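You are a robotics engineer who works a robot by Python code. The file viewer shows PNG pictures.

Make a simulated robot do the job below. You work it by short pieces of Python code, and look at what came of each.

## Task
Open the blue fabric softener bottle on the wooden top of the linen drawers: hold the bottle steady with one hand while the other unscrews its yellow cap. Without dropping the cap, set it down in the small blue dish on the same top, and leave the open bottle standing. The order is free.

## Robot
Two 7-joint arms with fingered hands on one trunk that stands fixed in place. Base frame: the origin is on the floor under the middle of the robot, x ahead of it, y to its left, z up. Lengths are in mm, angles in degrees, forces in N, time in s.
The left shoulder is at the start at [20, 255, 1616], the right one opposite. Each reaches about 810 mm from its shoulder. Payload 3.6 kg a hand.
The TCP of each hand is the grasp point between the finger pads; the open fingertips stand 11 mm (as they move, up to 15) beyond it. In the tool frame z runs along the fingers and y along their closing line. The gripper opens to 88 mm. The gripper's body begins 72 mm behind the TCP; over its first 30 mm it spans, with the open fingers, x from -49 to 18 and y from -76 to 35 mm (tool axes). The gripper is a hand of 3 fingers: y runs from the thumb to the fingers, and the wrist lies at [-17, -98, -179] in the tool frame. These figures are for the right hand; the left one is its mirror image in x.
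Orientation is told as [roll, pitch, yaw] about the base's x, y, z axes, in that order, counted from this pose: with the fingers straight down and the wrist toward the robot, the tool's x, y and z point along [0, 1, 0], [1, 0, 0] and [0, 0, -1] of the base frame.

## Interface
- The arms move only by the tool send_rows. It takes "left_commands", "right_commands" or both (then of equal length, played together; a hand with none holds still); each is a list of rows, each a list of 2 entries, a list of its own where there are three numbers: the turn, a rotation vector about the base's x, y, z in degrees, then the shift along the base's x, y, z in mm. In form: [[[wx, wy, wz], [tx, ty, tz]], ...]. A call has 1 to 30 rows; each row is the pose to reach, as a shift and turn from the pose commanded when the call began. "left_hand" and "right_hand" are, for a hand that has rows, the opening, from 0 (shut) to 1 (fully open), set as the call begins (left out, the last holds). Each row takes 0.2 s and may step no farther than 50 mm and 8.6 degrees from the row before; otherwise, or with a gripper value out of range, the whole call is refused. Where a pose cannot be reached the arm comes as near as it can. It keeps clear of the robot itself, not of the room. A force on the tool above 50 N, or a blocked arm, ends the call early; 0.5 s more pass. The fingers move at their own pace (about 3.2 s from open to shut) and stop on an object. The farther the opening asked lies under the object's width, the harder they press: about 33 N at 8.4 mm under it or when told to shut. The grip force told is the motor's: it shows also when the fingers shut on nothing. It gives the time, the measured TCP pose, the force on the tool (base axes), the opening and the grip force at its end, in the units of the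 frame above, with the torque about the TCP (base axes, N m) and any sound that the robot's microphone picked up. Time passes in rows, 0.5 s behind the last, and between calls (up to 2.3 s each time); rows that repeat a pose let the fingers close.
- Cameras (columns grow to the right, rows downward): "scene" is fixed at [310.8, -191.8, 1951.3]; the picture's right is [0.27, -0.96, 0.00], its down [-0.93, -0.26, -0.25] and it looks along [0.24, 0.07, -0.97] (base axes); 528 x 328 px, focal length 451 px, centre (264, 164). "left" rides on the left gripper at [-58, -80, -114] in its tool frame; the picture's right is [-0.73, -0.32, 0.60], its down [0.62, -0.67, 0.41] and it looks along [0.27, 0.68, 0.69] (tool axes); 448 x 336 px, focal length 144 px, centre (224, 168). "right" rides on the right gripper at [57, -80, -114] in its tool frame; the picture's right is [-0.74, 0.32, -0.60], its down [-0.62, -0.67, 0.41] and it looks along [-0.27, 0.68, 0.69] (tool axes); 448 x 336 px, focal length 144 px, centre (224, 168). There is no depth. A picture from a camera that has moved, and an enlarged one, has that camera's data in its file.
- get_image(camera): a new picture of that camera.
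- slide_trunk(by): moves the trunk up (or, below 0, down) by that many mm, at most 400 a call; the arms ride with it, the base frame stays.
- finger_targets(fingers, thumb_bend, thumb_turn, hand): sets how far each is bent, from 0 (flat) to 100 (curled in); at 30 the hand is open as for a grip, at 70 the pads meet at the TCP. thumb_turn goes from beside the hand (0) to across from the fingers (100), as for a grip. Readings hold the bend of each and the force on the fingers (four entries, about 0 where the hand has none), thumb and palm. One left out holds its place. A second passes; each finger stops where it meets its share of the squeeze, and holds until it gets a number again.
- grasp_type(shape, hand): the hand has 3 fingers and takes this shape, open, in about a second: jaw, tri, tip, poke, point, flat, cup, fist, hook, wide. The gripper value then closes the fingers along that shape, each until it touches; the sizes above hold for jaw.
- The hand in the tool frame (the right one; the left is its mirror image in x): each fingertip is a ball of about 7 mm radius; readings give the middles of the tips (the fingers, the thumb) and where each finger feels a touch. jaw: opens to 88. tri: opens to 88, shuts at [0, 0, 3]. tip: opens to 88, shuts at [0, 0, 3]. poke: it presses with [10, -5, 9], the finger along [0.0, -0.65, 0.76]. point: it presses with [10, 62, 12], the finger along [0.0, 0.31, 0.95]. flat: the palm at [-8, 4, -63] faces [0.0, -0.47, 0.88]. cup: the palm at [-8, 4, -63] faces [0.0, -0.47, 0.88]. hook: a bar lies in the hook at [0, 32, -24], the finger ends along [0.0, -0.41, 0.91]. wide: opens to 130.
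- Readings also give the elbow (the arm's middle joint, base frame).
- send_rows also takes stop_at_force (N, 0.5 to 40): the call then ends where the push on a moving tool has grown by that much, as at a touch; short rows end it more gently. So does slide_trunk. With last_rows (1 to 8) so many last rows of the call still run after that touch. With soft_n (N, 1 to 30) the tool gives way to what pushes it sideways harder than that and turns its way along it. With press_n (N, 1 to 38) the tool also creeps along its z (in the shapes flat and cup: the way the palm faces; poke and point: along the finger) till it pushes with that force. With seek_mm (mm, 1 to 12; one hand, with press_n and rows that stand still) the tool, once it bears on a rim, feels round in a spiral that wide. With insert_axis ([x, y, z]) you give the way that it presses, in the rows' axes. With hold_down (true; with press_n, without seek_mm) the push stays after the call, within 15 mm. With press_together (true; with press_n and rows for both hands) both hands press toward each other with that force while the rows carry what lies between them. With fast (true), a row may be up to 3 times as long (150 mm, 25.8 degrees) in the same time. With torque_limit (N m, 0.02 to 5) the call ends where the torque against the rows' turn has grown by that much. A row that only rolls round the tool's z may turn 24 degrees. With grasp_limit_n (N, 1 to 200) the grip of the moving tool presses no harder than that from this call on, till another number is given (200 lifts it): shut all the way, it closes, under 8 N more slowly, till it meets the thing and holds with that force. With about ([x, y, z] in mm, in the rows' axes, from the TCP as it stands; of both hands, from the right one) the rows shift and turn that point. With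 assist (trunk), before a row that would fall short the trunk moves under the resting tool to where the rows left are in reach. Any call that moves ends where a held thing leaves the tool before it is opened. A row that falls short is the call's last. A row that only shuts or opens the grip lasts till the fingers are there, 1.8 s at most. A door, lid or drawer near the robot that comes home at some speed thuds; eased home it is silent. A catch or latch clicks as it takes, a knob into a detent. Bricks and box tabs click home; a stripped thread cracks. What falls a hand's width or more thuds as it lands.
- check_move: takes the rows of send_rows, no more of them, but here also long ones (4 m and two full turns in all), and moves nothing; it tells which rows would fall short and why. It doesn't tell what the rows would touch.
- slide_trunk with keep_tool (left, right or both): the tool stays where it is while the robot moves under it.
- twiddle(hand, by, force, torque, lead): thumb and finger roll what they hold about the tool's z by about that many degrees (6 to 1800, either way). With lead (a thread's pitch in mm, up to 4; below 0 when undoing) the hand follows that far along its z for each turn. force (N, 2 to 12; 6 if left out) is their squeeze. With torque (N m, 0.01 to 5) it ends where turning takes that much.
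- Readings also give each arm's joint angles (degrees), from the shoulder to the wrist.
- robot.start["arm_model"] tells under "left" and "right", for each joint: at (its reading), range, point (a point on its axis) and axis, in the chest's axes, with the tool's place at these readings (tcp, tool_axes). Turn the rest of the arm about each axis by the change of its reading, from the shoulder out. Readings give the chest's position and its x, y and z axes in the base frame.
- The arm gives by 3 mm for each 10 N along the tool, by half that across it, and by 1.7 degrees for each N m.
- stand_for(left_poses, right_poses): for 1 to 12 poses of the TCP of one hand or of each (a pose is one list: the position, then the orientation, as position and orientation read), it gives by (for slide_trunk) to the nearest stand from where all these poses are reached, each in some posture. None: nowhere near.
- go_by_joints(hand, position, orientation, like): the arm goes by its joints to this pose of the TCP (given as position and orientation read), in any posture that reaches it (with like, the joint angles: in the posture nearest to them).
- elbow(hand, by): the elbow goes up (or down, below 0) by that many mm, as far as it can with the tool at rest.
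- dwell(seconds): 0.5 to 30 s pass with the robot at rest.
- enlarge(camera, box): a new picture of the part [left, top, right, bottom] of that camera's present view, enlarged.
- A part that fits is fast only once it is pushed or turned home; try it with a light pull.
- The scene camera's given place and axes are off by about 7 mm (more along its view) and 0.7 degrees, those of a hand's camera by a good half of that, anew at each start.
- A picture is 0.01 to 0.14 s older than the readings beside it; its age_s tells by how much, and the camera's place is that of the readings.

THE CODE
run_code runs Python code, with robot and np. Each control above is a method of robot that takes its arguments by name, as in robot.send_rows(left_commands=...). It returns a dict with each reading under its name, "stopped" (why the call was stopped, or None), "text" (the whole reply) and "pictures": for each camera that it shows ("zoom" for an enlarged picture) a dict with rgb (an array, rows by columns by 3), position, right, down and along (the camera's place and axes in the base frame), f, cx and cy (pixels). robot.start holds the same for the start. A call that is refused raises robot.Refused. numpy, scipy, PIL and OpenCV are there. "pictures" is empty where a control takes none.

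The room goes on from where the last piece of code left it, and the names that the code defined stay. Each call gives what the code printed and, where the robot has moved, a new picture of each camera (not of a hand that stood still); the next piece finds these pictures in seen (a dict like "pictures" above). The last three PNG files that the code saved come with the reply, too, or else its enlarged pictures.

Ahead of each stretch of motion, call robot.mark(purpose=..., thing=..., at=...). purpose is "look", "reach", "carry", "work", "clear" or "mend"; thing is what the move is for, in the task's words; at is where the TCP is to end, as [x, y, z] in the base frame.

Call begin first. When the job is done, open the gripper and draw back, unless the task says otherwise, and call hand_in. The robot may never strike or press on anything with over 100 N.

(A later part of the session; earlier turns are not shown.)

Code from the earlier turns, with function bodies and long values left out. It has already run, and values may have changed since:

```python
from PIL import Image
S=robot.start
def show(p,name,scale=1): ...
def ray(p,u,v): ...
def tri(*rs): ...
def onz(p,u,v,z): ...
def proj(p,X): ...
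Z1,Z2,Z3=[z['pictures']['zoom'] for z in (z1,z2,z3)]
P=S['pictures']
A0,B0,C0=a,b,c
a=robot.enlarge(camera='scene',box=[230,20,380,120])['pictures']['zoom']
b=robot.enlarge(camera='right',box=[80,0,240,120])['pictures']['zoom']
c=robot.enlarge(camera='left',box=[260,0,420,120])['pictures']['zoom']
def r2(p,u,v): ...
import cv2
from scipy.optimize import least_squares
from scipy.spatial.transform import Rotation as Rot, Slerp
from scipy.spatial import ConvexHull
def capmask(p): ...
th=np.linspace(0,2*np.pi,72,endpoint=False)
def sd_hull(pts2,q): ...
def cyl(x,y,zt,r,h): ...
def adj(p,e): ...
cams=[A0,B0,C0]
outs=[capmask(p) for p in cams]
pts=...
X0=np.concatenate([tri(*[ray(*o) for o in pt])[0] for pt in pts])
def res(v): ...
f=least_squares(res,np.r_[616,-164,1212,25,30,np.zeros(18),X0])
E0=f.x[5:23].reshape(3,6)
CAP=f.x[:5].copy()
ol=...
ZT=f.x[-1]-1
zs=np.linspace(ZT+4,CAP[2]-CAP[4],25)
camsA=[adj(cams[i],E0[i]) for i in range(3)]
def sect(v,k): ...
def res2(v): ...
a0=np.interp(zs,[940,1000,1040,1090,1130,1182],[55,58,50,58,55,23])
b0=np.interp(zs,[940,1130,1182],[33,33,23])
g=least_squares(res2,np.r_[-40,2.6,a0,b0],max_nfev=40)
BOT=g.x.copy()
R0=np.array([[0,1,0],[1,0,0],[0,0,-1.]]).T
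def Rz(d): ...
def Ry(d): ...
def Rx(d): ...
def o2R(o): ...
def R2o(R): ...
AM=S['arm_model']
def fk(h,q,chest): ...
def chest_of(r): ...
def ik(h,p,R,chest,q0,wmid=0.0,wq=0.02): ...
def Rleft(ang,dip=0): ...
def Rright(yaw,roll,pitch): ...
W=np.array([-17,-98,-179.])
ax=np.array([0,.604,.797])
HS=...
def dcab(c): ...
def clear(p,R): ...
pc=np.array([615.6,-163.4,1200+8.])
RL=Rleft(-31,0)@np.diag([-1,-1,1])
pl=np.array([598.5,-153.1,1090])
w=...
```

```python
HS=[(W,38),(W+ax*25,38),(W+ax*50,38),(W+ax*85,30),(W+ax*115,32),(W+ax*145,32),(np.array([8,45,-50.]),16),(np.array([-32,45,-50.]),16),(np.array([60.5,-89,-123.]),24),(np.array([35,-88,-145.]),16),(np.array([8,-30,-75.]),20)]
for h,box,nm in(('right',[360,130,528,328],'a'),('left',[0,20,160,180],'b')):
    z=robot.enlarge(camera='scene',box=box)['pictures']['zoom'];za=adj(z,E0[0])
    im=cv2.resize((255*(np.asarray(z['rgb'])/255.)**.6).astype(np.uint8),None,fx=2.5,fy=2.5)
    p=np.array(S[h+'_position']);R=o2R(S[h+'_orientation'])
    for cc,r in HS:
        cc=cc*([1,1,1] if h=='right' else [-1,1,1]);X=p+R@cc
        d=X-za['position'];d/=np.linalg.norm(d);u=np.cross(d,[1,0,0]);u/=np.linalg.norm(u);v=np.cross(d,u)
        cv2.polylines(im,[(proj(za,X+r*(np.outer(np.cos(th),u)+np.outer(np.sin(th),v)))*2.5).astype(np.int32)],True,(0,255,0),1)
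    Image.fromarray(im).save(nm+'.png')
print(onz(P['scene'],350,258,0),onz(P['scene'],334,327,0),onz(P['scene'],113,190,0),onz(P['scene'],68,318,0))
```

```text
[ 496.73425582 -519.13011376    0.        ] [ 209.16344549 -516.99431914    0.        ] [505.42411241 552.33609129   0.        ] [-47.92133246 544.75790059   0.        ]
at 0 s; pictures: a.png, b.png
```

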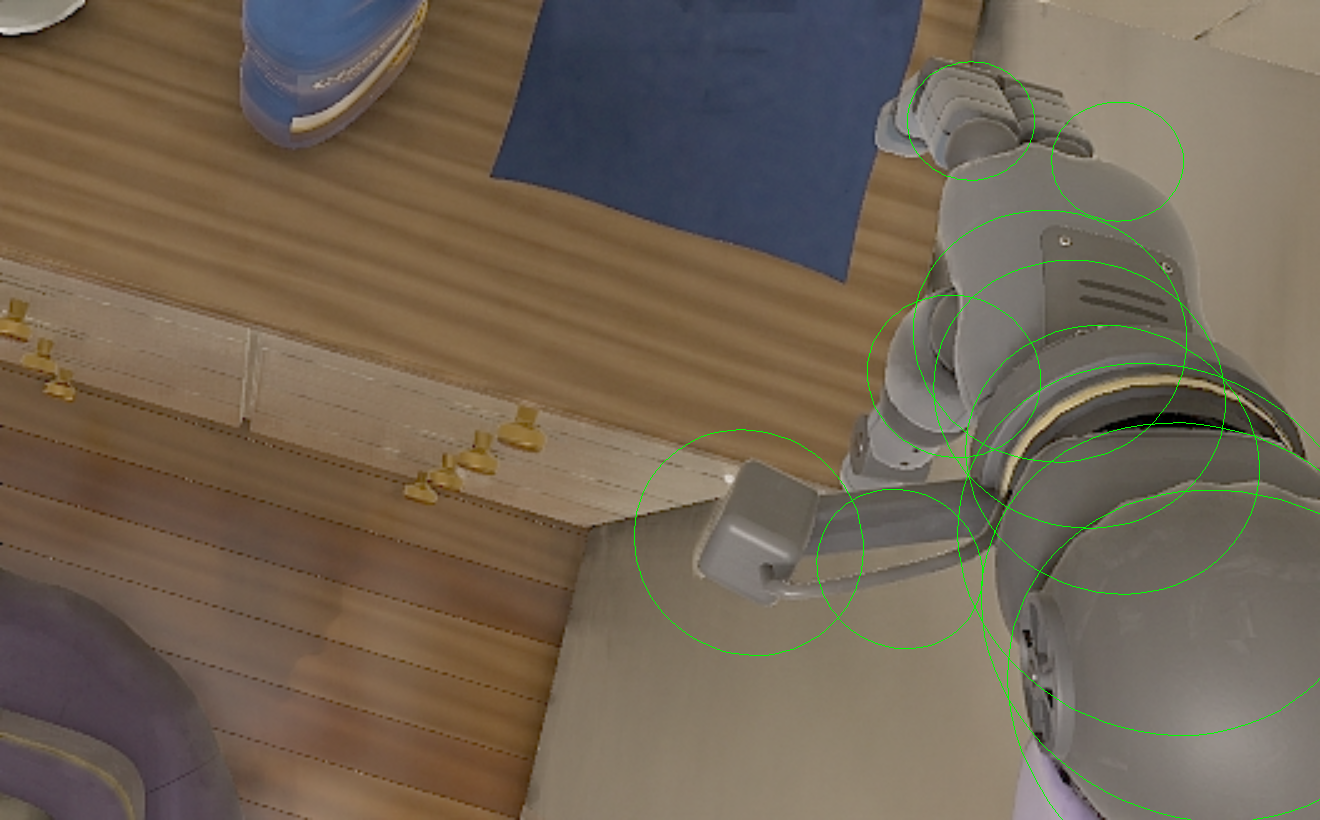

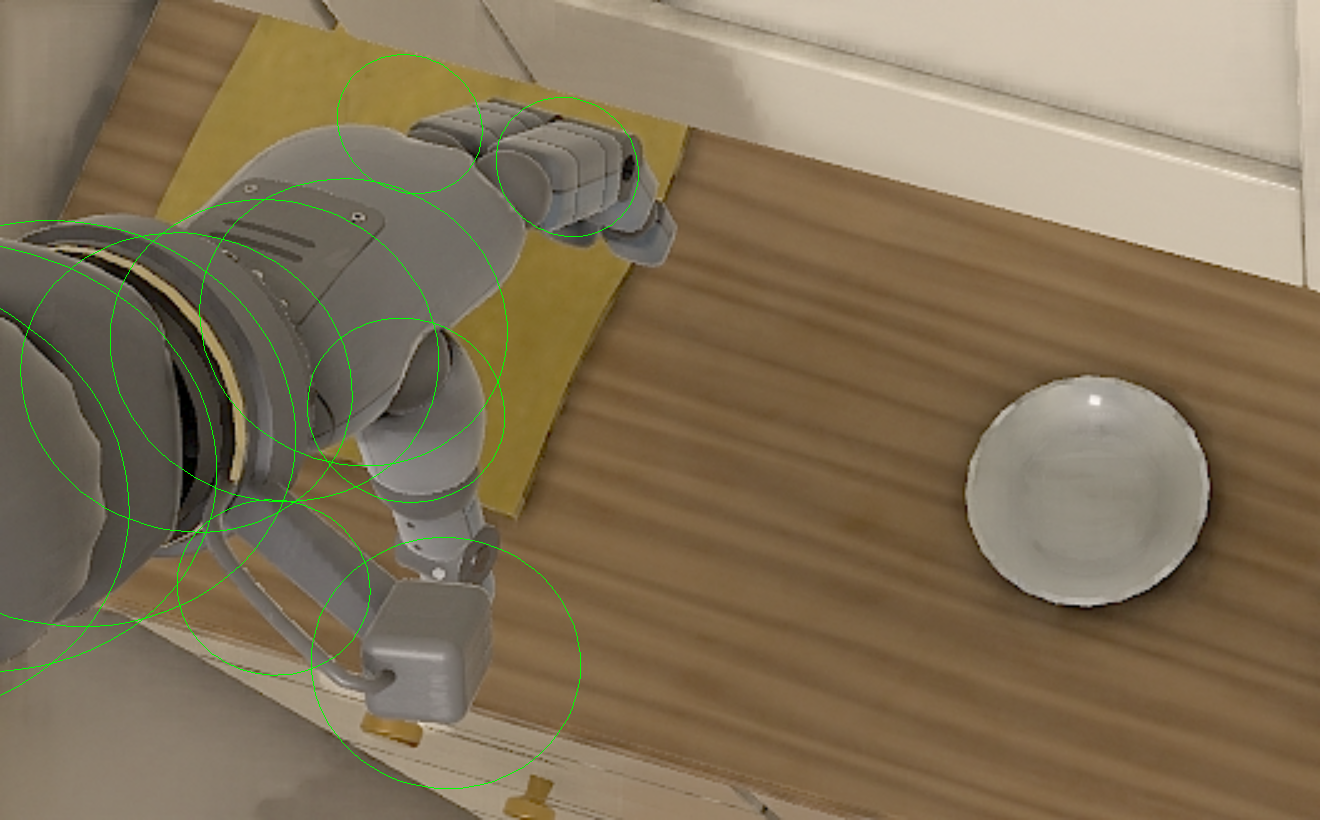

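```python
HS=[(W,40),(W+ax*25,40),(W+ax*50,40),(W+ax*85,31),(W+ax*115,33),(W+ax*145,33),(np.array([0,45,-50.]),22),(np.array([60,-87,-121.]),19),(np.array([35,-88,-145.]),16),(np.array([8,-30,-75.]),20)]
for roll,pitch in[(40,0),(45,0),(50,0),(55,0),(60,0),(45,5),(50,5)]:
    print(roll,pitch,[(y,round(clear(pc,Rright(y,roll,pitch)))) for y in range(-120,31,10)])
    print('   lifted',[(y,round(clear(pc+[0,0,35],Rright(y,roll,pitch)))) for y in range(-120,31,10)])
def path(p0,Ra,p1,Rb,n):
    sl=Slerp([0,1],Rot.from_matrix([Ra,Rb]));return [(p0+(p1-p0)*t,sl(t).as_matrix()) for t in np.linspace(0,1,n+1)[1:]]
def simq(h,poses,chest,q,pr=3):
    out=[]
    for i,(p,R) in enumerate(poses):
        q,e=ik(h,p,R,chest,np.array(q,float));pp=fk(h,q,chest)[2];out.append(pp)
        if i%pr==pr-1 or i==len(poses)-1:print(h,i,q.round(),round(e,1),'elbow',pp[3].round(),'wrist',pp[5].round())
    return q,out
ch=chest_of(S);ch2=(ch[0]-[0,0,200],ch[1]);ch4=(ch[0]+[40,0,-400],ch[1])
RL=Rleft(-32,10);plg=np.array([615.6,-163.4,1090])-20*Rleft(-31)[:,2];plp=plg-95*RL[:,2]
ql,_=simq('left',path(np.array(S['left_position'])-[0,0,200],R0,plp,RL,12),ch2,S['left_joint angles'])
ql,_=simq('left',path(plp,RL,plg,RL,3),ch4,ql,1)
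RR=Rright(-95,55,0);prp=np.array([555,-160,1225.])
qr,_=simq('right',path(np.array(S['right_position'])-[0,0,200],R0,prp,RR,12),ch2,S['right_joint angles'])
qr,_=simq('right',[(prp,RR)]+[(pc,Rright(y,55,0)) for y in range(-105,16,15)],ch4,qr,1)
```

```text
40 0 [(-120, -9), (-110, -9), (-100, -9), (-90, -9), (-80, -1), (-70, 11), (-60, 22), (-50, 31), (-40, 37), (-30, 41), (-20, 41), (-10, 30), (0, 18), (10, 2), (20, -18), (30, -25)]
   lifted [(-120, -19), (-110, -19), (-100, -19), (-90, -19), (-80, -4), (-70, 9), (-60, 18), (-50, 18), (-40, 21), (-30, 24), (-20, 20), (-10, 12), (0, -2), (10, -20), (20, -33), (30, -40)]
45 0 [(-120, -6), (-110, -6), (-100, -6), (-90, -2), (-80, 10), (-70, 22), (-60, 32), (-50, 40), (-40, 45), (-30, 48), (-20, 47), (-10, 37), (0, 25), (10, 9), (20, -10), (30, -14)]
   lifted [(-120, -19), (-110, -19), (-100, -19), (-90, -7), (-80, 7), (-70, 20), (-60, 22), (-50, 24), (-40, 29), (-30, 31), (-20, 27), (-10, 18), (0, 1), (10, -15), (20, -33), (30, -40)]
50 0 [(-120, -2), (-110, -2), (-100, -1), (-90, 9), (-80, 22), (-70, 33), (-60, 42), (-50, 49), (-40, 53), (-30, 54), (-20, 52), (-10, 45), (0, 33), (10, 15), (20, 0), (30, -1)]
   lifted [(-120, -19), (-110, -19), (-100, -12), (-90, 4), (-80, 18), (-70, 29), (-60, 30), (-50, 33), (-40, 37), (-30, 36), (-20, 34), (-10, 23), (0, 7), (10, -8), (20, -29), (30, -36)]
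55 0 [(-120, 3), (-110, 3), (-100, 9), (-90, 21), (-80, 33), (-70, 44), (-60, 53), (-50, 58), (-40, 61), (-30, 60), (-20, 57), (-10, 50), (0, 41), (10, 24), (20, 13), (30, 6)]
   lifted [(-120, -19), (-110, -19), (-100, -2), (-90, 14), (-80, 28), (-70, 37), (-60, 39), (-50, 43), (-40, 43), (-30, 41), (-20, 39), (-10, 29), (0, 14), (10, -1), (20, -21), (30, -23)]
60 0 [(-120, 10), (-110, 11), (-100, 20), (-90, 33), (-80, 45), (-70, 55), (-60, 63), (-50, 67), (-40, 69), (-30, 67), (-20, 62), (-10, 54), (0, 43), (10, 31), (20, 19), (30, 10)]
   lifted [(-120, -19), (-110, -10), (-100, 8), (-90, 24), (-80, 38), (-70, 46), (-60, 49), (-50, 51), (-40, 49), (-30, 46), (-20, 44), (-10, 37), (0, 23), (10, 8), (20, -8), (30, -13)]
45 5 [(-120, 2), (-110, 2), (-100, 2), (-90, 5), (-80, 16), (-70, 28), (-60, 40), (-50, 49), (-40, 55), (-30, 59), (-20, 58), (-10, 47), (0, 35), (10, 21), (20, 2), (30, -5)]
   lifted [(-120, -19), (-110, -19), (-100, -19), (-90, -7), (-80, 9), (-70, 23), (-60, 35), (-50, 36), (-40, 36), (-30, 35), (-20, 31), (-10, 25), (0, 11), (10, -5), (20, -22), (30, -40)]
50 5 [(-120, 6), (-110, 6), (-100, 7), (-90, 15), (-80, 27), (-70, 39), (-60, 50), (-50, 58), (-40, 63), (-30, 65), (-20, 63), (-10, 54), (0, 43), (10, 28), (20, 11), (30, 8)]
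   lifted [(-120, -19), (-110, -19), (-100, -14), (-90, 4), (-80, 20), (-70, 34), (-60, 41), (-50, 43), (-40, 42), (-30, 40), (-20, 37), (-10, 31), (0, 16), (10, 2), (20, -18), (30, -27)]
left 2 [ 75.  24. -89. 111.  27. -82. 109.] 0.0 elbow [ 306.  357. 1338.] wrist [ 351.   72. 1330.]
left 5 [ 63.  18. -90. 106.   3. -82. 132.] 0.0 elbow [ 293.  324. 1278.] wrist [ 329.   37. 1262.]
left 8 [ 53.   7. -90.  91. -19. -82. 157.] 0.0 elbow [ 270.  265. 1227.] wrist [ 316.  -18. 1190.]
left 11 [ 27. -14. -61.  63. -65. -66. 172.] 0.1 elbow [ 166.  154. 1157.] wrist [ 315.  -92. 1121.]
left 0 [ 34. -20. -55.  89. -53. -80. 139.] 0.0 elbow [232. 127. 987.] wrist [ 342. -108. 1116.]
left 1 [ 37. -22. -54.  79. -53. -76. 143.] 0.0 elbow [ 243.  114. 1004.] wrist [ 368. -125. 1110.]
left 2 [ 46. -23. -57.  68. -47. -76. 152.] 0.0 elbow [ 270.  110. 1033.] wrist [ 395. -141. 1105.]
right 2 [ 22.  26.  -5. 125.  15. -98.  41.] 0.0 elbow [ 154. -390. 1166.] wrist [ 341. -309. 1373.]
right 5 [ 22.  13. -13. 124. -13. -96.  63.] 0.0 elbow [ 160. -318. 1142.] wrist [ 344. -230. 1348.]
right 8 [ 24.  -0. -22. 114. -39. -94.  88.] 0.0 elbow [ 170. -242. 1140.] wrist [ 366. -140. 1326.]
right 11 [ 30. -13. -26.  94. -58. -97. 119.] 0.0 elbow [ 191. -172. 1166.] wrist [ 408.  -49. 1314.]
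right 0 [  52.  -21.  -22.  104.  -65. -115.   92.] 0.0 elbow [ 303. -135. 1058.] wrist [ 408.  -49. 1314.]
right 1 [  58.  -21.  -18.   82.  -65. -111.  109.] 0.0 elbow [ 319. -133. 1088.] wrist [ 490.  -29. 1297.]
right 2 [  53.  -18.  -17.   95.  -55. -106.   97.] 0.0 elbow [ 312. -149. 1062.] wrist [ 459.  -66. 1297.]
right 3 [  50.  -15.  -14.  104.  -42. -101.   86.] 0.0 elbow [ 308. -166. 1045.] wrist [ 439. -109. 1297.]
right 4 [ 49. -12.  -9. 110. -25. -99.  75.] 0.0 elbow [ 307. -183. 1037.] wrist [ 431. -157. 1297.]
right 5 [ 49. -10.  -2. 111.  -8. -97.  65.] 0.0 elbow [ 311. -201. 1036.] wrist [ 436. -205. 1297.]
right 6 [ 51.  -7.   5. 108.   9. -98.  54.] 0.0 elbow [ 319. -218. 1042.] wrist [ 453. -250. 1297.]
right 7 [  54.   -5.   11.  100.   24. -100.   43.] 0.0 elbow [ 329. -234. 1056.] wrist [ 481. -289. 1297.]
right 8 [  59.   -2.   15.   89.   37. -103.   32.] 0.0 elbow [ 342. -249. 1078.] wrist [ 518. -320. 1297.]
right 9 [  65.    0.   17.   74.   46. -106.   21.] 0.0 elbow [ 355. -263. 1109.] wrist [ 562. -340. 1297.]
at 0 s; pictures: none, as the robot has not moved
```

```python
def brief(r,hs=('left','right')):
    print('t',r['time_s'],'stopped',r['stopped'],'chest',r.get('chest position'),np.round(r['chest axes'][0],3) if 'chest axes' in r else '')
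    for h in hs:
        print(' ',h,'p',r[h+'_position'],'o',r[h+'_orientation'],'F',r[h+'_wrist_force'],'M',r[h+'_moment'],'w',r[h+'_width'],'g',r[h+'_grip_force'])
        print('     q',r[h+'_joint angles'],'elbow',r[h+'_elbow'],'ff',r[h+'_finger forces'])
    for k in r:
        if k not in S: print('  *',k,r[k])
CMD={}
def sync(r,hs=('left','right')):
    for h in hs: CMD[h]=(np.array(r[h+'_position']),o2R(r[h+'_orientation']))
def rows(h,poses):
    p0,Ra=CMD[h]
    return [[np.degrees(Rot.from_matrix(R@Ra.T).as_rotvec()).round(3).tolist(),(p-p0).round(2).tolist()] for p,R in poses]
robot.mark(purpose='reach',thing='blue fabric softener bottle',at=[473,70,1216])
r=robot.slide_trunk(by=-190);brief(r);sync(r)
RL=Rleft(-32,5);plg=np.array([615.6,-163.4,1088])-20*Rleft(-31)[:,2];plp=plg-95*RL[:,2]
RR=Rright(-70,58,0);prp=np.array([555,-185,1232.])
LP=path(*CMD['left'],plp,RL,14);RP=path(*CMD['right'],prp,RR,14)
print(robot.check_move(left_commands=rows('left',LP),right_commands=rows('right',RP))['text'])
```

```text
t 2.2 stopped the arm was blocked (no touch is felt); the commanded pose is now the measured one chest [4.4, 1.3, 1494.1] [ 1.     0.    -0.006]
  left p [471.9, 73.8, 1280.3] o [0.0, 0.1, -0.1] F [0.3, -0.4, -0.1] M [0.0, -0.01, -0.03] w 87.6 g 0.1
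     q [68.6, 24.9, -71.6, 111.0, 37.7, -96.5, 73.8] elbow [300.2, 361.1, 1396.8] ff [0.1, 0.0, 0.0, 0.0, 0.1, 0.0]
  right p [449.7, -353.6, 1291.6] o [0.0, 0.1, -0.2] F [1.4, 0.1, 0.2] M [0.0, -0.01, 0.01] w 87.5 g 0.2
     q [23.4, 41.7, -2.6, 120.8, 39.8, -98.1, 22.0] elbow [141.2, -462.4, 1291.0] ff [0.0, 0.0, 0.1, 0.0, 0.0, 0.0]
  * the right forearm leant on something, up to 21 N 
  * stops so far 1
left hand would fall short: row 13, 14 (row 13: joint 7 at its end (1 is at the shoulder); short by 17.0 mm and 7.0 degrees; the last pose is in reach with the trunk moved by -150.0 mm; with assist the robot looks for a place from which the rows are in reach)
left fingertips at the last pose, as now bent (base frame): [[547.0, -64.0, 1108.0], [546.0, -63.0, 1088.0], [491.0, -149.0, 1098.0]]
right fingertips at the last pose, as now bent (base frame): [[578.0, -230.0, 1239.0], [568.0, -234.0, 1222.0], [537.0, -137.0, 1231.0]]
at 2 s; pictures: scene, right, left
```

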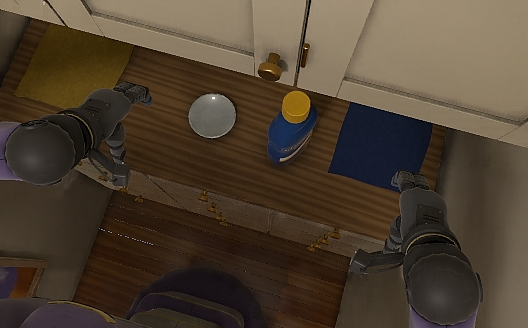

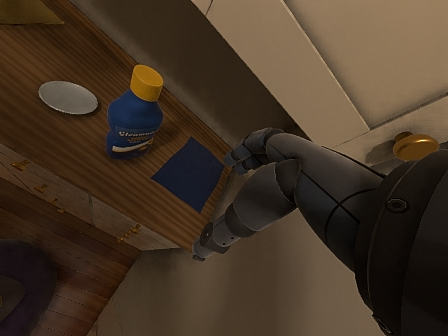

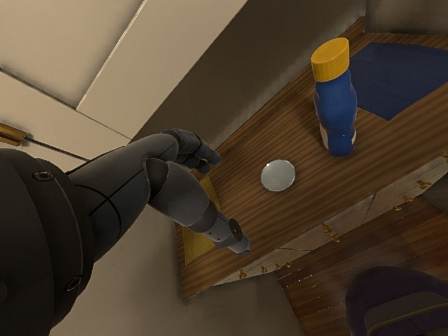

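```python
print(r['text'])
P1=dict(seen)
def nullscan(h,p,R,chest,q0,n=40,step=4):
    rg=np.array(AM[h]['range']);q,e=ik(h,p,R,chest,np.array(q0,float));out=[q]
    def J(q):
        p0,Ra,_=fk(h,q,chest);Jm=[]
        for i in range(7):
            d=np.zeros(7);d[i]=.01;p1,Rb,_=fk(h,q+d,chest);Jm.append(np.r_[p1-p0,200*Rot.from_matrix(Rb@Ra.T).as_rotvec()]/.01)
        return np.array(Jm).T,np.r_[p-p0,200*Rot.from_matrix(R@Ra.T).as_rotvec()]
    n0=np.linalg.svd(J(q)[0])[2][-1]
    for s in(1,-1):
        qq=q.copy();nn=n0*s
        for k in range(n):
            Jm,er=J(qq);v=np.linalg.svd(Jm)[2][-1];v*=np.sign(v@nn);nn=v
            qq=qq+step*v+np.linalg.pinv(Jm)@er
            if (qq<rg[:,0]).any() or (qq>rg[:,1]).any():break
            out=out+[qq] if s==1 else [qq]+out
    Q=np.array(out);El=np.array([fk(h,q,chest)[2][3] for q in Q])
    u=(Q-rg.mean(1))/((rg[:,1]-rg[:,0])/2)
    return Q,El,u,e
def rep(tag,h,p,R,chest,q0):
    Q,El,u,e=nullscan(h,p,R,chest,q0)
    print(tag,'err',round(e,1),'ymin',El[:,1].min().round(),' | '.join(f'{El[(abs(u)**k).sum(1).argmin()].round()}' for k in(2,4,8)),Q[(u**2).sum(1).argmin()].round())
    return Q[(u**2).sum(1).argmin()]
chn=chest_of(r)
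for h in('left','right'):rep(h+' now',h,*CMD[h],chn,r[h+'_joint angles'])
for nm,cc in(('-120',chn),('-250',(ch[0]+[0,0,-250],ch[1])),('-400',ch4)):
    q=rep(nm+' pre','right',prp,RR,cc,[30,10,-25,110,-30,-90,90])
    for y in(-95,-60,-30,-10,10): q=rep(nm+' '+str(y),'right',pc,Rright(y,58,0),cc,q)
rep('left grasp','left',plg,RL,ch4,ql)
```

```text
time_s: 2.2
left_position: [471.9, 73.8, 1280.3]
left_orientation: [0.0, 0.1, -0.1]
left_wrist_force: [0.3, -0.4, -0.1]
left_moment: [0.0, -0.01, -0.03]
left_width: 87.6
left_grip_force: 0.1
left_shape: jaw
left_bend: [30.0, 30.0, 97.0]
left_finger forces: [0.1, 0.0, 0.0, 0.0, 0.1, 0.0]
left_fingertips: [[-9.8, 51.0, 2.8], [9.9, 51.9, 2.8], [0.5, -51.2, 1.0]]
left_joint angles: [68.6, 24.9, -71.6, 111.0, 37.7, -96.5, 73.8]
left_elbow: [300.2, 361.1, 1396.8]
right_position: [449.7, -353.6, 1291.6]
right_orientation: [0.0, 0.1, -0.2]
right_wrist_force: [1.4, 0.1, 0.2]
right_moment: [0.0, -0.01, 0.01]
right_width: 87.5
right_grip_force: 0.2
right_shape: jaw
right_bend: [30.0, 30.0, 97.0]
right_finger forces: [0.0, 0.0, 0.1, 0.0, 0.0, 0.0]
right_fingertips: [[10.3, 51.2, 3.3], [-10.0, 51.3, 2.7], [-0.6, -51.7, 0.8]]
right_joint angles: [23.4, 41.7, -2.6, 120.8, 39.8, -98.1, 22.0]
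right_elbow: [141.2, -462.4, 1291.0]
the right forearm leant on something, up to 21 N
trunk travel left (down, up): [-637.0, 120.0]
chest position: [4.4, 1.3, 1494.1]
chest axes: [[1.0, 0.0001, -0.0055], [-0.0001, 1.0, -0.0007], [0.0055, 0.0007, 1.0]]
stops so far: 1
stopped: the arm was blocked (no touch is felt); the commanded pose is now the measured one
left now err 0.0 ymin 134.0 [ 288.  349. 1360.] | [ 310.  373. 1469.] | [ 312.  371. 1497.] [  61.   22.  -63.  110.   32. -100.   66.]
right now err 0.0 ymin -548.0 [ 122. -537. 1414.] | [ 122. -545. 1449.] | [ 123. -547. 1465.] [ 41.  69. -37. 120.  54. -75.  43.]
-120 pre err 0.0 ymin -410.0 [ 141. -290. 1208.] | [ 136. -280. 1205.] | [ 136. -280. 1205.] [ 18.   9. -28. 106. -32. -74. 119.]
-120 -95 err 0.0 ymin -278.0 [ 221. -207. 1259.] | [ 218. -201. 1257.] | [ 218. -201. 1257.] [ 36.  -5. -34.  69. -48. -87. 145.]
-120 -60 err 0.0 ymin -390.0 [ 173. -282. 1223.] | [ 177. -290. 1226.] | [ 173. -282. 1223.] [ 25.   8. -26.  90. -24. -58. 114.]
-120 -30 err 0.0 ymin -437.0 [ 187. -369. 1256.] | [ 185. -362. 1252.] | [ 185. -362. 1252.] [ 30.  25. -31.  87.  22. -37.  83.]
-120 -10 err 0.0 ymin -434.0 [ 217. -397. 1299.] | [ 215. -392. 1294.] | [ 214. -387. 1288.] [ 41.  31. -41.  73.  74. -31.  38.]
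-120 10 err 0.0 ymin -391.0 [ 258. -340. 1311.] | [ 259. -344. 1314.] | [ 258. -340. 1311.] [ 47.  18. -22.  48.  89. -59.  -4.]
-250 pre err 0.0 ymin -423.0 [ 211. -293. 1120.] | [ 200. -263. 1109.] | [ 196. -252. 1106.] [ 33.  10. -29. 115. -23. -94. 109.]
-250 -95 err 0.0 ymin -304.0 [ 252. -202. 1161.] | [ 248. -194. 1159.] | [ 248. -194. 1159.] [ 44.  -7. -30.  81. -47. -98. 128.]
-250 -60 err 0.0 ymin -411.0 [ 228. -304. 1137.] | [ 226. -295. 1132.] | [ 226. -295. 1132.] [ 38.  12. -30. 101. -13. -78. 109.]
-250 -30 err 0.0 ymin -461.0 [ 227. -404. 1183.] | [ 225. -398. 1177.] | [ 223. -383. 1164.] [ 44.  32. -36.  98.  29. -54.  93.]
-250 -10 err 0.0 ymin -462.0 [ 237. -423. 1216.] | [ 238. -428. 1222.] | [ 237. -423. 1216.] [ 51.  36. -40.  86.  67. -44.  58.]
-250 10 err 0.0 ymin -431.0 [ 268. -389. 1229.] | [ 268. -389. 1229.] | [ 268. -380. 1221.] [ 56.  29. -34.  64.  93. -59.  18.]
-400 pre err 0.0 ymin -225.0 [ 317. -225. 1039.] | [ 317. -225. 1039.] | [ 305. -183. 1033.] [  50.   -4.  -19.  122.  -29. -115.   86.]
-400 -95 err 0.0 ymin -189.0 [ 330. -189. 1071.] | [ 323. -173. 1066.] | [ 319. -164. 1064.] [  57.  -10.  -28.   92.  -48. -114.  109.]
-400 -60 err 0.0 ymin -426.0 [ 329. -318. 1068.] | [ 330. -327. 1074.] | [ 331. -405. 1171.] [  57.   15.  -31.  111.   -1. -103.  107.]
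-400 -30 err 0.0 ymin -480.0 [ 299. -430. 1116.] | [ 295. -447. 1138.] | [ 295. -447. 1138.] [ 62.  37. -38. 109.  41. -73. 100.]
-400 -10 err 0.0 ymin -486.0 [ 293. -447. 1133.] | [ 288. -461. 1154.] | [ 285. -468. 1168.] [ 65.  41. -39.  97.  69. -59.  73.]
-400 10 err 0.0 ymin -465.0 [ 312. -426. 1144.] | [ 310. -431. 1149.] | [ 312. -426. 1144.] [ 69.  37. -38.  79.  94. -65.  40.]
left grasp err 0.0 ymin 114.0 [ 269.  114. 1029.] | [ 275.  117. 1033.] | [ 286.  124. 1042.] [ 45. -22. -59.  67. -51. -74. 158.]
at 2 s; pictures: none, as the robot has not moved
```

```python
FL=np.diag([-1,-1,1.])
for dz in(280,320):
    cc=(ch[0]+[0,0,-dz],ch[1])
    for ang,dip in[(-31,0),(-31,20),(-35,20),(-35,35)]:
        rep(f'{dz} nat {ang} {dip}','left',plg,Rleft(ang,dip),cc,ql)
        rep(f'{dz} flip {ang} {dip}','left',plg,Rleft(ang,dip)@FL,cc,[60,0,-60,50,0,-30,0])
    q=qr
    for y in(-95,-60,-30,-10,10): q=rep(f'{dz} {y}','right',pc,Rright(y,58,0),cc,q)
    for y in(-50,-30,-10): rep(f'{dz} dish {y}','right',np.array([629,25,978.]),Rright(y,58,0),cc,[50,0,-30,50,20,-30,90])
```

```text
280 nat -31 0 err 34.1 ymin 112.0 [ 206.  112. 1128.] | [ 206.  112. 1128.] | [ 206.  112. 1128.] [ 38. -23. -52.  50. -66. -56. 172.]
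280 flip -31 0 err 0.0 ymin 133.0 [ 279.  205. 1166.] | [ 284.  208. 1172.] | [ 292.  212. 1186.] [ 55.  -4. -66.  45. -24.  25. -20.]
280 nat -31 20 err 5.5 ymin 106.0 [ 259.  106. 1197.] | [ 259.  106. 1197.] | [ 259.  106. 1197.] [ 59. -23. -84.  41. -19. -71. 172.]
280 flip -31 20 err 0.0 ymin 135.0 [ 311.  216. 1226.] | [ 305.  214. 1211.] | [ 308.  215. 1217.] [ 69.  -2. -86.  48. -38.  19.  27.]
280 nat -35 20 err 0.0 ymin 108.0 [ 245.  108. 1174.] | [ 245.  108. 1174.] | [ 245.  108. 1174.] [ 52. -23. -69.  43. -33. -65. 164.]
280 flip -35 20 err 0.0 ymin 132.0 [ 308.  207. 1220.] | [ 304.  205. 1212.] | [ 309.  208. 1223.] [ 67.  -3. -80.  43. -42.  27.  24.]
280 nat -35 35 err 1.1 ymin 106.0 [ 274.  106. 1229.] | [ 274.  106. 1229.] | [ 274.  106. 1229.] [ 67. -23. -88.  42.   4. -72. 157.]
280 flip -35 35 err 0.1 ymin 130.0 [ 290.  146. 1219.] | [ 300.  162. 1230.] | [ 305.  168. 1239.] [  62.  -18.  -31.   31.   73.  -54. -131.]
280 -95 err 0.0 ymin -307.0 [ 264. -203. 1145.] | [ 260. -196. 1142.] | [ 260. -196. 1142.] [  47.   -7.  -31.   82.  -45. -101.  126.]
280 -60 err 0.0 ymin -413.0 [ 244. -309. 1123.] | [ 241. -300. 1118.] | [ 239. -291. 1114.] [ 42.  13. -31. 103. -10. -83. 109.]
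280 -30 err 0.0 ymin -463.0 [ 237. -409. 1170.] | [ 236. -403. 1164.] | [ 235. -396. 1157.] [ 48.  33. -37.  99.  31. -57.  94.]
280 -10 err 0.0 ymin -465.0 [ 244. -427. 1200.] | [ 244. -431. 1207.] | [ 244. -431. 1207.] [ 54.  37. -41.  87.  67. -46.  60.]
280 10 err 0.0 ymin -435.0 [ 273. -393. 1213.] | [ 273. -393. 1213.] | [ 273. -388. 1209.] [ 59.  29. -35.  66.  93. -61.  22.]
280 dish -50 err 0.0 ymin -218.0 [ 211. -171. 1101.] | [ 226. -188. 1108.] | [ 230. -192. 1111.] [ 35. -12. -38.  52. -43. -43. 135.]
280 dish -30 err 0.0 ymin -265.0 [ 202. -185. 1090.] | [ 224. -222. 1099.] | [ 234. -234. 1107.] [ 32. -11. -23.  56. -11. -25.  85.]
280 dish -10 err 0.1 ymin -270.0 [ 248. -235. 1122.] | [ 268. -259. 1143.] | [ 278. -266. 1157.] [ 43.  -0. -39.  46.  55. -21.  37.]
320 nat -31 0 err 22.0 ymin 111.0 [ 219.  111. 1100.] | [ 219.  111. 1100.] | [ 219.  111. 1100.] [ 42. -23. -55.  51. -62. -60. 172.]
320 flip -31 0 err 0.0 ymin 132.0 [ 292.  225. 1142.] | [ 293.  226. 1145.] | [ 302.  231. 1160.] [ 59.  -0. -70.  53. -24.  19. -13.]
320 nat -31 20 err 0.1 ymin 107.0 [ 264.  107. 1165.] | [ 264.  107. 1165.] | [ 264.  107. 1165.] [ 61. -23. -78.  46. -20. -74. 166.]
320 flip -31 20 err 0.0 ymin 155.0 [ 323.  229. 1219.] | [ 314.  226. 1191.] | [ 317.  228. 1198.] [ 76.   1. -92.  54. -34.  16.  33.]
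320 nat -35 20 err 0.0 ymin 110.0 [ 243.  110. 1130.] | [ 243.  110. 1130.] | [ 258.  119. 1144.] [ 50. -23. -60.  51. -37. -67. 154.]
320 flip -35 20 err 0.0 ymin 136.0 [ 319.  223. 1208.] | [ 314.  220. 1192.] | [ 316.  221. 1199.] [ 73.  -1. -85.  50. -39.  24.  31.]
320 nat -35 35 err 0.1 ymin 108.0 [ 270.  108. 1178.] | [ 270.  108. 1178.] | [ 278.  111. 1191.] [ 63. -23. -70.  47. -10. -76. 146.]
320 flip -35 35 err 0.1 ymin 129.0 [ 298.  160. 1187.] | [ 307.  175. 1200.] | [ 314.  183. 1213.] [  64.  -14.  -39.   38.   76.  -55. -122.]
320 -95 err 0.0 ymin -271.0 [ 274. -193. 1122.] | [ 274. -193. 1122.] | [ 270. -186. 1120.] [  51.   -9.  -28.   83.  -46. -103.  120.]
320 -60 err 0.0 ymin -414.0 [ 262. -308. 1103.] | [ 262. -308. 1103.] | [ 258. -290. 1094.] [ 47.  13. -30. 103.  -7. -88. 107.]
320 -30 err 0.0 ymin -465.0 [ 250. -408. 1148.] | [ 250. -415. 1155.] | [ 250. -408. 1148.] [ 52.  33. -36. 100.  34. -62.  93.]
320 -10 err 0.0 ymin -466.0 [ 253. -430. 1181.] | [ 253. -434. 1188.] | [ 252. -439. 1195.] [ 59.  38. -42.  87.  68. -50.  63.]
320 10 err 0.0 ymin -437.0 [ 281. -392. 1189.] | [ 280. -396. 1193.] | [ 281. -392. 1189.] [ 63.  29. -34.  66.  91. -64.  26.]
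320 dish -50 err 0.0 ymin -236.0 [ 211. -177. 1059.] | [ 228. -197. 1068.] | [ 237. -206. 1075.] [ 35. -11. -37.  61. -37. -49. 126.]
320 dish -30 err 0.0 ymin -283.0 [ 212. -207. 1052.] | [ 233. -240. 1066.] | [ 240. -249. 1073.] [ 34.  -6. -31.  65.  -8. -34.  91.]
320 dish -10 err 0.0 ymin -294.0 [ 253. -257. 1086.] | [ 267. -275. 1104.] | [ 277. -285. 1119.] [ 44.   4. -44.  56.  45. -25.  55.]
at 2 s; pictures: none, as the robot has not moved
```

```python
RL=Rleft(-31,10)@FL;plg=np.array([615.6,-163.4,1088])-18*Rleft(-31)[:,2];plp=plg-95*RL[:,2]
qg=rep('pre','left',plp,RL,chn,[50,0,-60,50,-20,20,0])
q0=np.array(r['left_joint angles'])
n=20;LP=[]
e0=CMD['left'][0]-fk('left',q0,chn)[0]
for t in np.linspace(0,1,n+1)[1:]:
    p,R,pp=fk('left',q0+(qg-q0)*t,chn);LP.append((p+e0*(1-t),R))
    print(p.round(),R2o(R).round(),pp[5].round())
LP[-1]=(plp,RL)
def steps(h,PP):
    PP=[CMD[h]]+PP
    return round(max(np.linalg.norm(b[0]-a[0]) for a,b in zip(PP,PP[1:])),1),round(max(np.degrees(Rot.from_matrix(b[1]@a[1].T).magnitude()) for a,b in zip(PP,PP[1:])),1)
RP=path(*CMD['right'],prp,RR,n)
print(steps('left',LP),steps('right',RP),[round(clear(*x)) for x in RP])
print(robot.check_move(left_commands=rows('left',LP),right_commands=rows('right',RP))['text'])
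```

```text
pre err 0.0 ymin 138.0 [ 230.  254. 1261.] | [ 230.  254. 1261.] | [ 240.  258. 1271.] [ 40.   5. -69.  54. -25.  22. -23.]
[ 484.   60. 1276.] [-1. -3. -5.] [ 380.   88. 1450.]
[ 500.   48. 1270.] [-1. -6. -9.] [ 389.   85. 1438.]
[ 515.   36. 1264.] [  0.  -9. -14.] [ 398.   82. 1425.]
[ 529.   25. 1258.] [  2. -13. -19.] [ 406.   80. 1412.]
[ 543.   16. 1252.] [  4. -16. -24.] [ 413.   77. 1398.]
[ 555.    7. 1246.] [  8. -19. -30.] [ 420.   75. 1384.]
[ 565.   -2. 1240.] [ 12. -22. -36.] [ 425.   74. 1369.]
[ 575.  -10. 1233.] [ 17. -24. -42.] [ 431.   72. 1354.]
[ 582.  -17. 1226.] [ 23. -26. -49.] [ 435.   71. 1338.]
[ 588.  -25. 1219.] [ 29. -27. -56.] [ 438.   69. 1322.]
[ 591.  -33. 1211.] [ 35. -27. -63.] [ 441.   68. 1306.]
[ 593.  -40. 1202.] [ 42. -26. -71.] [ 443.   68. 1289.]
[ 593.  -48. 1193.] [ 48. -25. -78.] [ 443.   67. 1272.]
[ 590.  -56. 1182.] [ 54. -22. -85.] [ 443.   66. 1255.]
[ 584.  -65. 1171.] [ 60. -19. -91.] [ 442.   66. 1238.]
[ 577.  -73. 1159.] [ 65. -16. -98.] [ 440.   66. 1221.]
[ 567.  -82. 1147.] [  69.  -12. -104.] [ 437.   66. 1203.]
[ 554.  -90. 1133.] [  73.   -8. -110.] [ 433.   66. 1186.]
[ 538.  -98. 1119.] [  77.   -4. -115.] [ 428.   67. 1169.]
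[ 520. -106. 1104.] [  80.    0. -121.] [ 422.   67. 1152.]
(np.float64(24.7), np.float64(7.6)) (np.float64(10.4), np.float64(4.4)) [64, 61, 59, 56, 55, 53, 52, 52, 52, 53, 54, 55, 58, 60, 63, 66, 70, 74, 79, 83]
every row is in reach
left fingertips at the last pose, as now bent (base frame): [[494.0, -152.0, 1096.0], [497.0, -154.0, 1116.0], [546.0, -65.0, 1106.0]]
right fingertips at the last pose, as now bent (base frame): [[578.0, -230.0, 1239.0], [568.0, -234.0, 1222.0], [537.0, -137.0, 1231.0]]
at 2 s; pictures: scene
```

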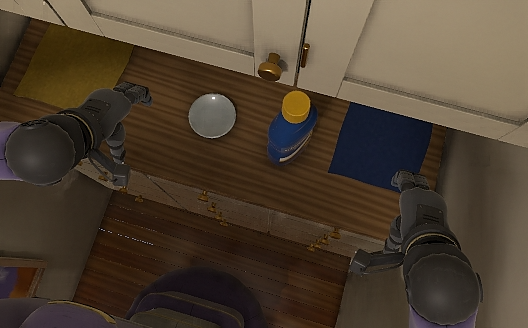

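```python
p0=CMD['left'][0]
LP2=[(0.75*(p0+(plp-p0)*(i+1)/n)+0.25*p,R) for i,(p,R) in enumerate(LP)]
_=simq('left',LP2,chn,q0,2)
t=robot.check_move(left_commands=rows('left',LP2),right_commands=rows('right',RP))['text'];print(t)
def go(L=None,R=None,**kw):
    if L is not None: kw['left_commands']=rows('left',L)
    if R is not None: kw['right_commands']=rows('right',R)
    r=robot.send_rows(**kw)
    hs=[h for h,x in(('left',L),('right',R)) if x is not None]
    if r['stopped']: sync(r,hs)
    else:
        if L is not None:CMD['left']=L[-1]
        if R is not None:CMD['right']=R[-1]
    brief(r);return r
if t.startswith('every row'):
    robot.mark(purpose='mend',thing='right elbow off the side wall',at=CMD['right'][0].tolist())
    r=robot.elbow(hand='right',by=-30);brief(r,['right'])
    if not r['stopped']:
        robot.mark(purpose='reach',thing='blue fabric softener bottle and its yellow cap',at=plp.round().tolist())
        r=go(LP2,RP)
```

```text
left 1 [ 67.  25. -75. 110.  32. -85.  68.] 0.0 elbow [ 293.  365. 1385.] wrist [ 372.   91. 1432.]
left 3 [ 65.  26. -78. 108.  24. -74.  63.] 0.0 elbow [ 289.  366. 1376.] wrist [ 371.   89. 1402.]
left 5 [ 64.  25. -83. 106.  16. -64.  59.] 0.0 elbow [ 287.  363. 1368.] wrist [ 369.   85. 1370.]
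left 7 [ 63.  24. -87. 103.   6. -55.  55.] 0.0 elbow [ 285.  357. 1360.] wrist [ 369.   81. 1336.]
left 9 [ 62.  22. -90.  98.  -6. -46.  52.] 0.0 elbow [ 283.  348. 1351.] wrist [ 370.   76. 1302.]
left 11 [ 60.  20. -93.  92. -19. -38.  50.] 0.0 elbow [ 281.  337. 1340.] wrist [ 374.   72. 1269.]
left 13 [ 57.  18. -94.  85. -34. -29.  50.] 0.0 elbow [ 275.  324. 1325.] wrist [ 380.   70. 1236.]
left 15 [ 52.  15. -89.  77. -57. -17.  53.] 0.0 elbow [ 262.  309. 1302.] wrist [ 390.   68. 1206.]
left 17 [  57.   11. -102.   67.  -95.  -20.   88.] 0.0 elbow [ 279.  287. 1321.] wrist [ 404.   68. 1178.]
left 19 [  63.    3. -119.   54. -112.  -32.  106.] 0.0 elbow [ 291.  247. 1337.] wrist [ 422.   67. 1152.]
every row is in reach
left fingertips at the last pose, as now bent (base frame): [[494.0, -152.0, 1096.0], [497.0, -154.0, 1116.0], [546.0, -65.0, 1106.0]]
right fingertips at the last pose, as now bent (base frame): [[578.0, -230.0, 1239.0], [568.0, -234.0, 1222.0], [537.0, -137.0, 1231.0]]
t 3.1 stopped None chest [6.1, -0.7, 1495.6] [ 1.    -0.    -0.006]
  right p [450.8, -353.5, 1289.9] o [0.1, 0.1, -0.2] F [0.4, -0.7, 0.3] M [-0.04, 0.02, 0.03] w 87.5 g 0.1
     q [23.4, 30.2, 4.7, 120.7, 31.7, -105.0, 11.8] elbow [155.3, -415.2, 1261.3] ff [0.0, 0.0, 0.0, 0.1, 0.0, 0.0]
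  * the right forearm leant on something, up to 8 N 
  * stops so far 1
t 8.5 stopped None chest [5.9, -0.8, 1495.1] [ 1.     0.    -0.006]
  left p [521.0, -107.2, 1104.1] o [80.0, -0.3, -120.8] F [-0.1, -0.5, 0.4] M [-0.01, 0.01, 0.0] w 87.6 g 0.0
     q [59.7, 5.2, -111.6, 56.2, -119.0, -28.3, 107.1] elbow [287.8, 257.4, 1327.8] ff [0.1, 0.0, 0.0, 0.0, 0.0, 0.0]
  right p [553.7, -186.2, 1231.3] o [57.9, -0.1, -69.6] F [-0.3, -0.8, -0.7] M [0.03, -0.01, 0.0] w 87.5 g 0.1
     q [19.0, 12.2, -31.3, 107.4, -30.9, -76.5, 121.6] elbow [143.2, -307.8, 1211.0] ff [0.0, 0.1, 0.0, 0.0, 0.1, 0.1]
  * left joints allow a turn about the tool's z of [150.0, -50.0]
  * right joints allow a turn about the tool's z of [60.0, -200.0]
  * stops so far 1
at 8 s; pictures: scene, right, left
```

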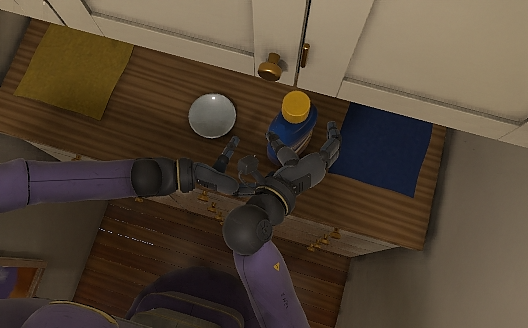

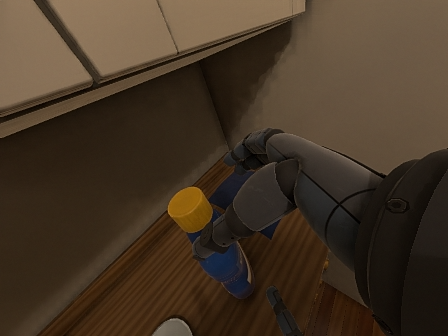

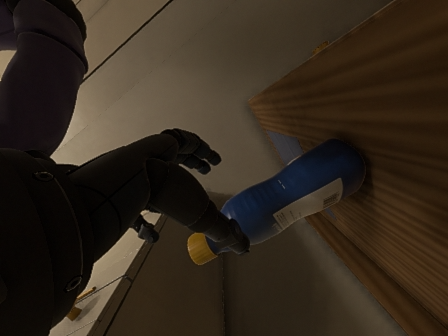

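```python
P2=dict(seen)
b2=robot.enlarge(camera='right',box=[140,175,300,305])['pictures']['zoom']
c2=robot.enlarge(camera='left',box=[175,125,375,275])['pictures']['zoom']
def overlay(p,nm,cap=None,bot=True,gam=.7):
    im=cv2.resize((255*(np.asarray(p['rgb'])/255.)**gam).astype(np.uint8),None,fx=2.5,fy=2.5,interpolation=cv2.INTER_CUBIC)
    if bot:
        for k in range(0,25,3): cv2.polylines(im,[(proj(p,sect(BOT,k))*2.5).astype(np.int32)],True,(0,255,0),1)
    for q in proj(p,cyl(*(CAP if cap is None else cap)))*2.5: cv2.circle(im,(int(q[0]),int(q[1])),1,(255,0,0),-1)
    Image.fromarray(im).save(nm)
overlay(b2,'b.png');overlay(c2,'c.png')
q=np.array(r['left_joint angles'])
for dz in range(140,321,30):
    q,_=simq('left',[(plp,RL)],(ch[0]+[0,0,-dz],ch[1]),q)
cc=(ch[0]+[0,0,-310],ch[1])
q,_=simq('left',path(plp,RL,plg,RL,4),cc,q,1)
Q,El,u,e=nullscan('left',plg,RL,cc,q);print(np.c_[Q,El][::4].round())
```

```text
left 0 [  61.    7. -110.   60. -118.  -26.  106.] 0.0 elbow [ 290.  266. 1317.] wrist [ 422.   67. 1152.]
left 0 [  63.   10. -107.   67. -116.  -21.  103.] 0.0 elbow [ 295.  283. 1297.] wrist [ 422.   67. 1152.]
left 0 [  64.   13. -102.   74. -114.  -15.   99.] 0.0 elbow [ 297.  298. 1275.] wrist [ 422.   67. 1152.]
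left 0 [  65.   15.  -97.   79. -112.  -10.   96.] 0.0 elbow [ 297.  310. 1250.] wrist [ 422.   67. 1152.]
left 0 [  64.   17.  -91.   83. -112.   -3.   94.] 0.0 elbow [ 295.  319. 1218.] wrist [ 422.   67. 1152.]
left 0 [  62.   18.  -84.   87. -115.    4.   94.] 0.0 elbow [ 292.  324. 1185.] wrist [ 422.   67. 1152.]
left 0 [  62.   18.  -79.   90. -117.   10.   97.] 0.0 elbow [ 292.  326. 1157.] wrist [ 422.   67. 1152.]
left 0 [ 59.  14. -75.  82. -93.  11.  69.] 0.1 elbow [ 290.  302. 1154.] wrist [ 442.   55. 1148.]
left 1 [ 56.   8. -68.  73. -84.  17.  53.] 0.0 elbow [ 286.  273. 1140.] wrist [ 462.   43. 1144.]
left 2 [ 55.   2. -62.  64. -78.  21.  41.] 0.0 elbow [ 284.  242. 1137.] wrist [ 482.   31. 1140.]
left 3 [ 55.  -4. -56.  53. -74.  26.  30.] 0.0 elbow [ 284.  209. 1142.] wrist [ 502.   19. 1136.]
[[ 8.000e+01 -1.000e+00 -1.110e+02  5.300e+01  5.100e+01  1.900e+01
  -4.400e+01  3.250e+02  2.220e+02  1.243e+03]
 [ 7.800e+01 -0.000e+00 -1.050e+02  5.300e+01  3.900e+01  1.700e+01
  -3.700e+01  3.230e+02  2.250e+02  1.231e+03]
 [ 7.500e+01  0.000e+00 -1.000e+02  5.300e+01  2.600e+01  1.600e+01
  -2.900e+01  3.210e+02  2.280e+02  1.221e+03]
 [ 7.300e+01  1.000e+00 -9.500e+01  5.300e+01  1.300e+01  1.500e+01
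  -2.000e+01  3.180e+02  2.290e+02  1.212e+03]
 [ 7.100e+01  1.000e+00 -9.100e+01  5.300e+01  1.000e+00  1.500e+01
  -1.200e+01  3.150e+02  2.300e+02  1.203e+03]
 [ 6.900e+01  1.000e+00 -8.700e+01  5.300e+01 -1.200e+01  1.500e+01
  -3.000e+00  3.120e+02  2.290e+02  1.195e+03]
 [ 6.700e+01  0.000e+00 -8.200e+01  5.300e+01 -2.400e+01  1.600e+01
   5.000e+00  3.090e+02  2.280e+02  1.186e+03]
 [ 6.500e+01  0.000e+00 -7.700e+01  5.300e+01 -3.700e+01  1.700e+01
   1.300e+01  3.040e+02  2.270e+02  1.177e+03]
 [ 6.200e+01 -1.000e+00 -7.100e+01  5.300e+01 -5.000e+01  1.900e+01
   2.000e+01  2.990e+02  2.230e+02  1.166e+03]
 [ 5.900e+01 -2.000e+00 -6.400e+01  5.300e+01 -6.200e+01  2.200e+01
   2.600e+01  2.920e+02  2.180e+02  1.155e+03]
 [ 5.500e+01 -4.000e+00 -5.600e+01  5.300e+01 -7.400e+01  2.600e+01
   3.000e+01  2.840e+02  2.090e+02  1.142e+03]
 [ 5.200e+01 -7.000e+00 -4.700e+01  5.300e+01 -8.500e+01  3.100e+01
   3.200e+01  2.730e+02  1.970e+02  1.130e+03]
 [ 4.800e+01 -1.000e+01 -3.700e+01  5.300e+01 -9.500e+01  3.600e+01
   3.200e+01  2.620e+02  1.810e+02  1.121e+03]
 [ 4.600e+01 -1.500e+01 -2.700e+01  5.300e+01 -1.050e+02  4.200e+01
   3.100e+01  2.510e+02  1.620e+02  1.115e+03]
 [ 4.300e+01 -2.000e+01 -1.600e+01  5.300e+01 -1.140e+02  4.700e+01
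   2.800e+01  2.400e+02  1.410e+02  1.114e+03]]
at 8 s; pictures: b.png, c.png
```

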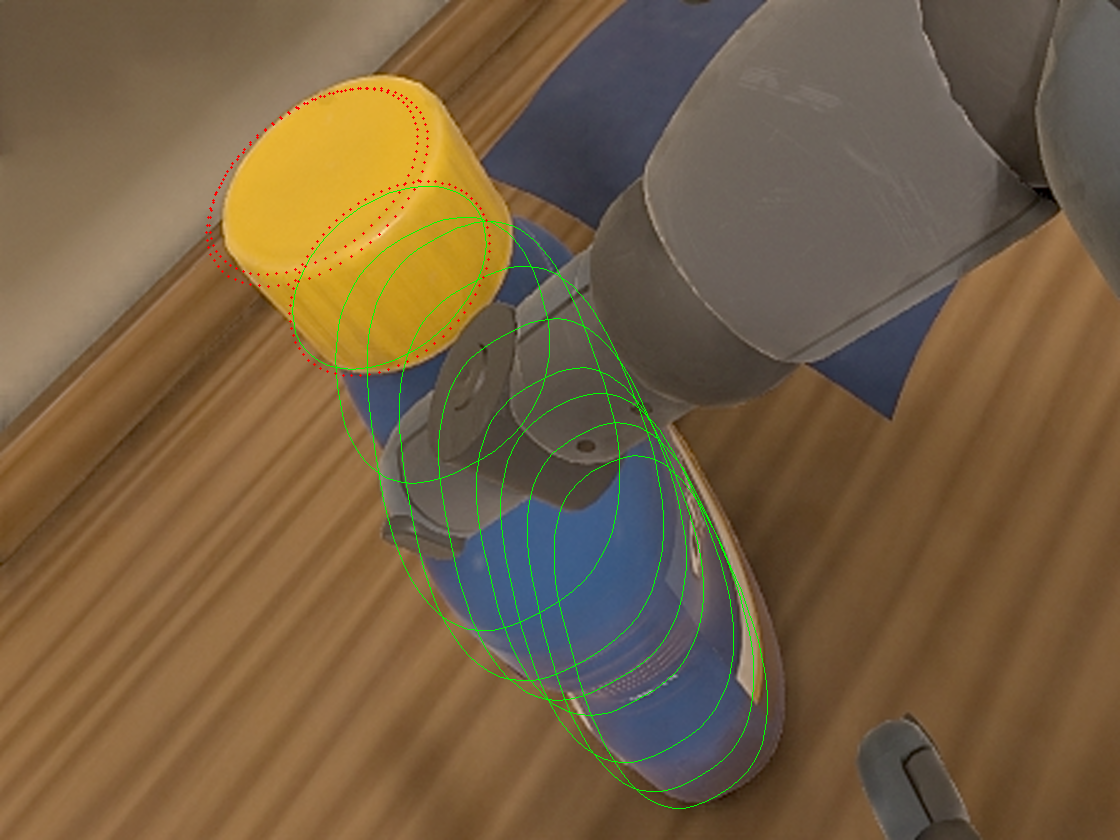

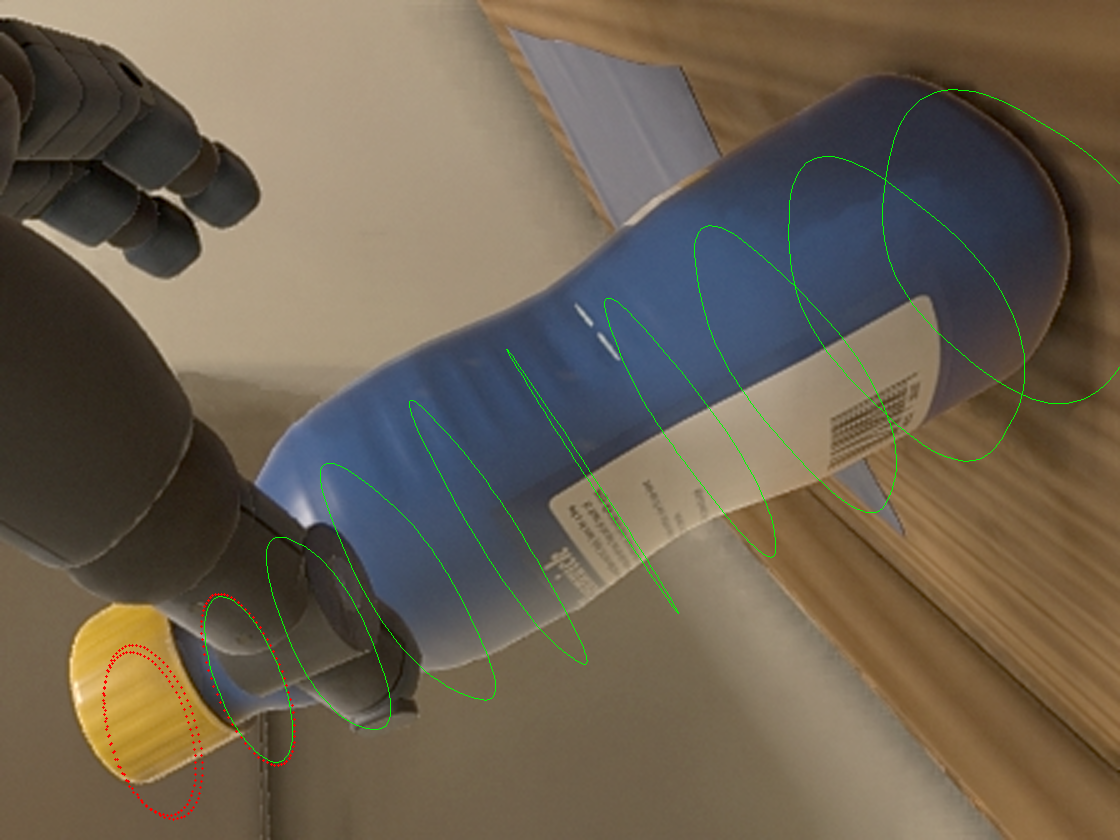

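```python
np.set_printoptions(suppress=True,linewidth=160)
def adjc(p,e):
    M=np.array([p['right'],p['down'],p['along']]).T
    M2=M@Rot.from_rotvec(np.radians(e[3:6])).as_matrix()
    q=dict(p);q['position']=np.array(p['position'])+M@e[:3];q['right'],q['down'],q['along']=M2.T
    return q
b3=robot.enlarge(camera='right',box=[150,180,230,240])['pictures']['zoom']
c3=robot.enlarge(camera='left',box=[170,220,250,280])['pictures']['zoom']
b4=robot.enlarge(camera='right',box=[40,10,200,130])['pictures']['zoom']
def sv(p,nm,s=2.5,gam=.7):
    Image.fromarray(cv2.resize((255*(np.asarray(p['rgb'])/255.)**gam).astype(np.uint8),None,fx=s,fy=s,interpolation=cv2.INTER_CUBIC)).save(nm)
sv(b3,'a.png');sv(c3,'b.png');sv(b4,'c.png')
for X in([584.3,-99,1350.8],[584.6,-156.8,1350.2],[584.3,-220.2,1351.]):print(proj(b4,X)*2.5)
print(proj(c2,[579,-268,947])*2.5,proj(b2,[579,-268,947])*2.5,proj(b2,[579,-474,947])*2.5,proj(c2,[579,-474,947])*2.5)
```

```text
[-764.92559066  887.8869437 ]
[355.28610722 531.02571856]
[943.60589548 325.49361   ]
[716.29203032  80.60933611] [876.64213896 420.29995767] [1064.07984971   66.68918724] [528.00719651  39.3847241 ]
at 8 s; pictures: a.png, b.png, c.png
```

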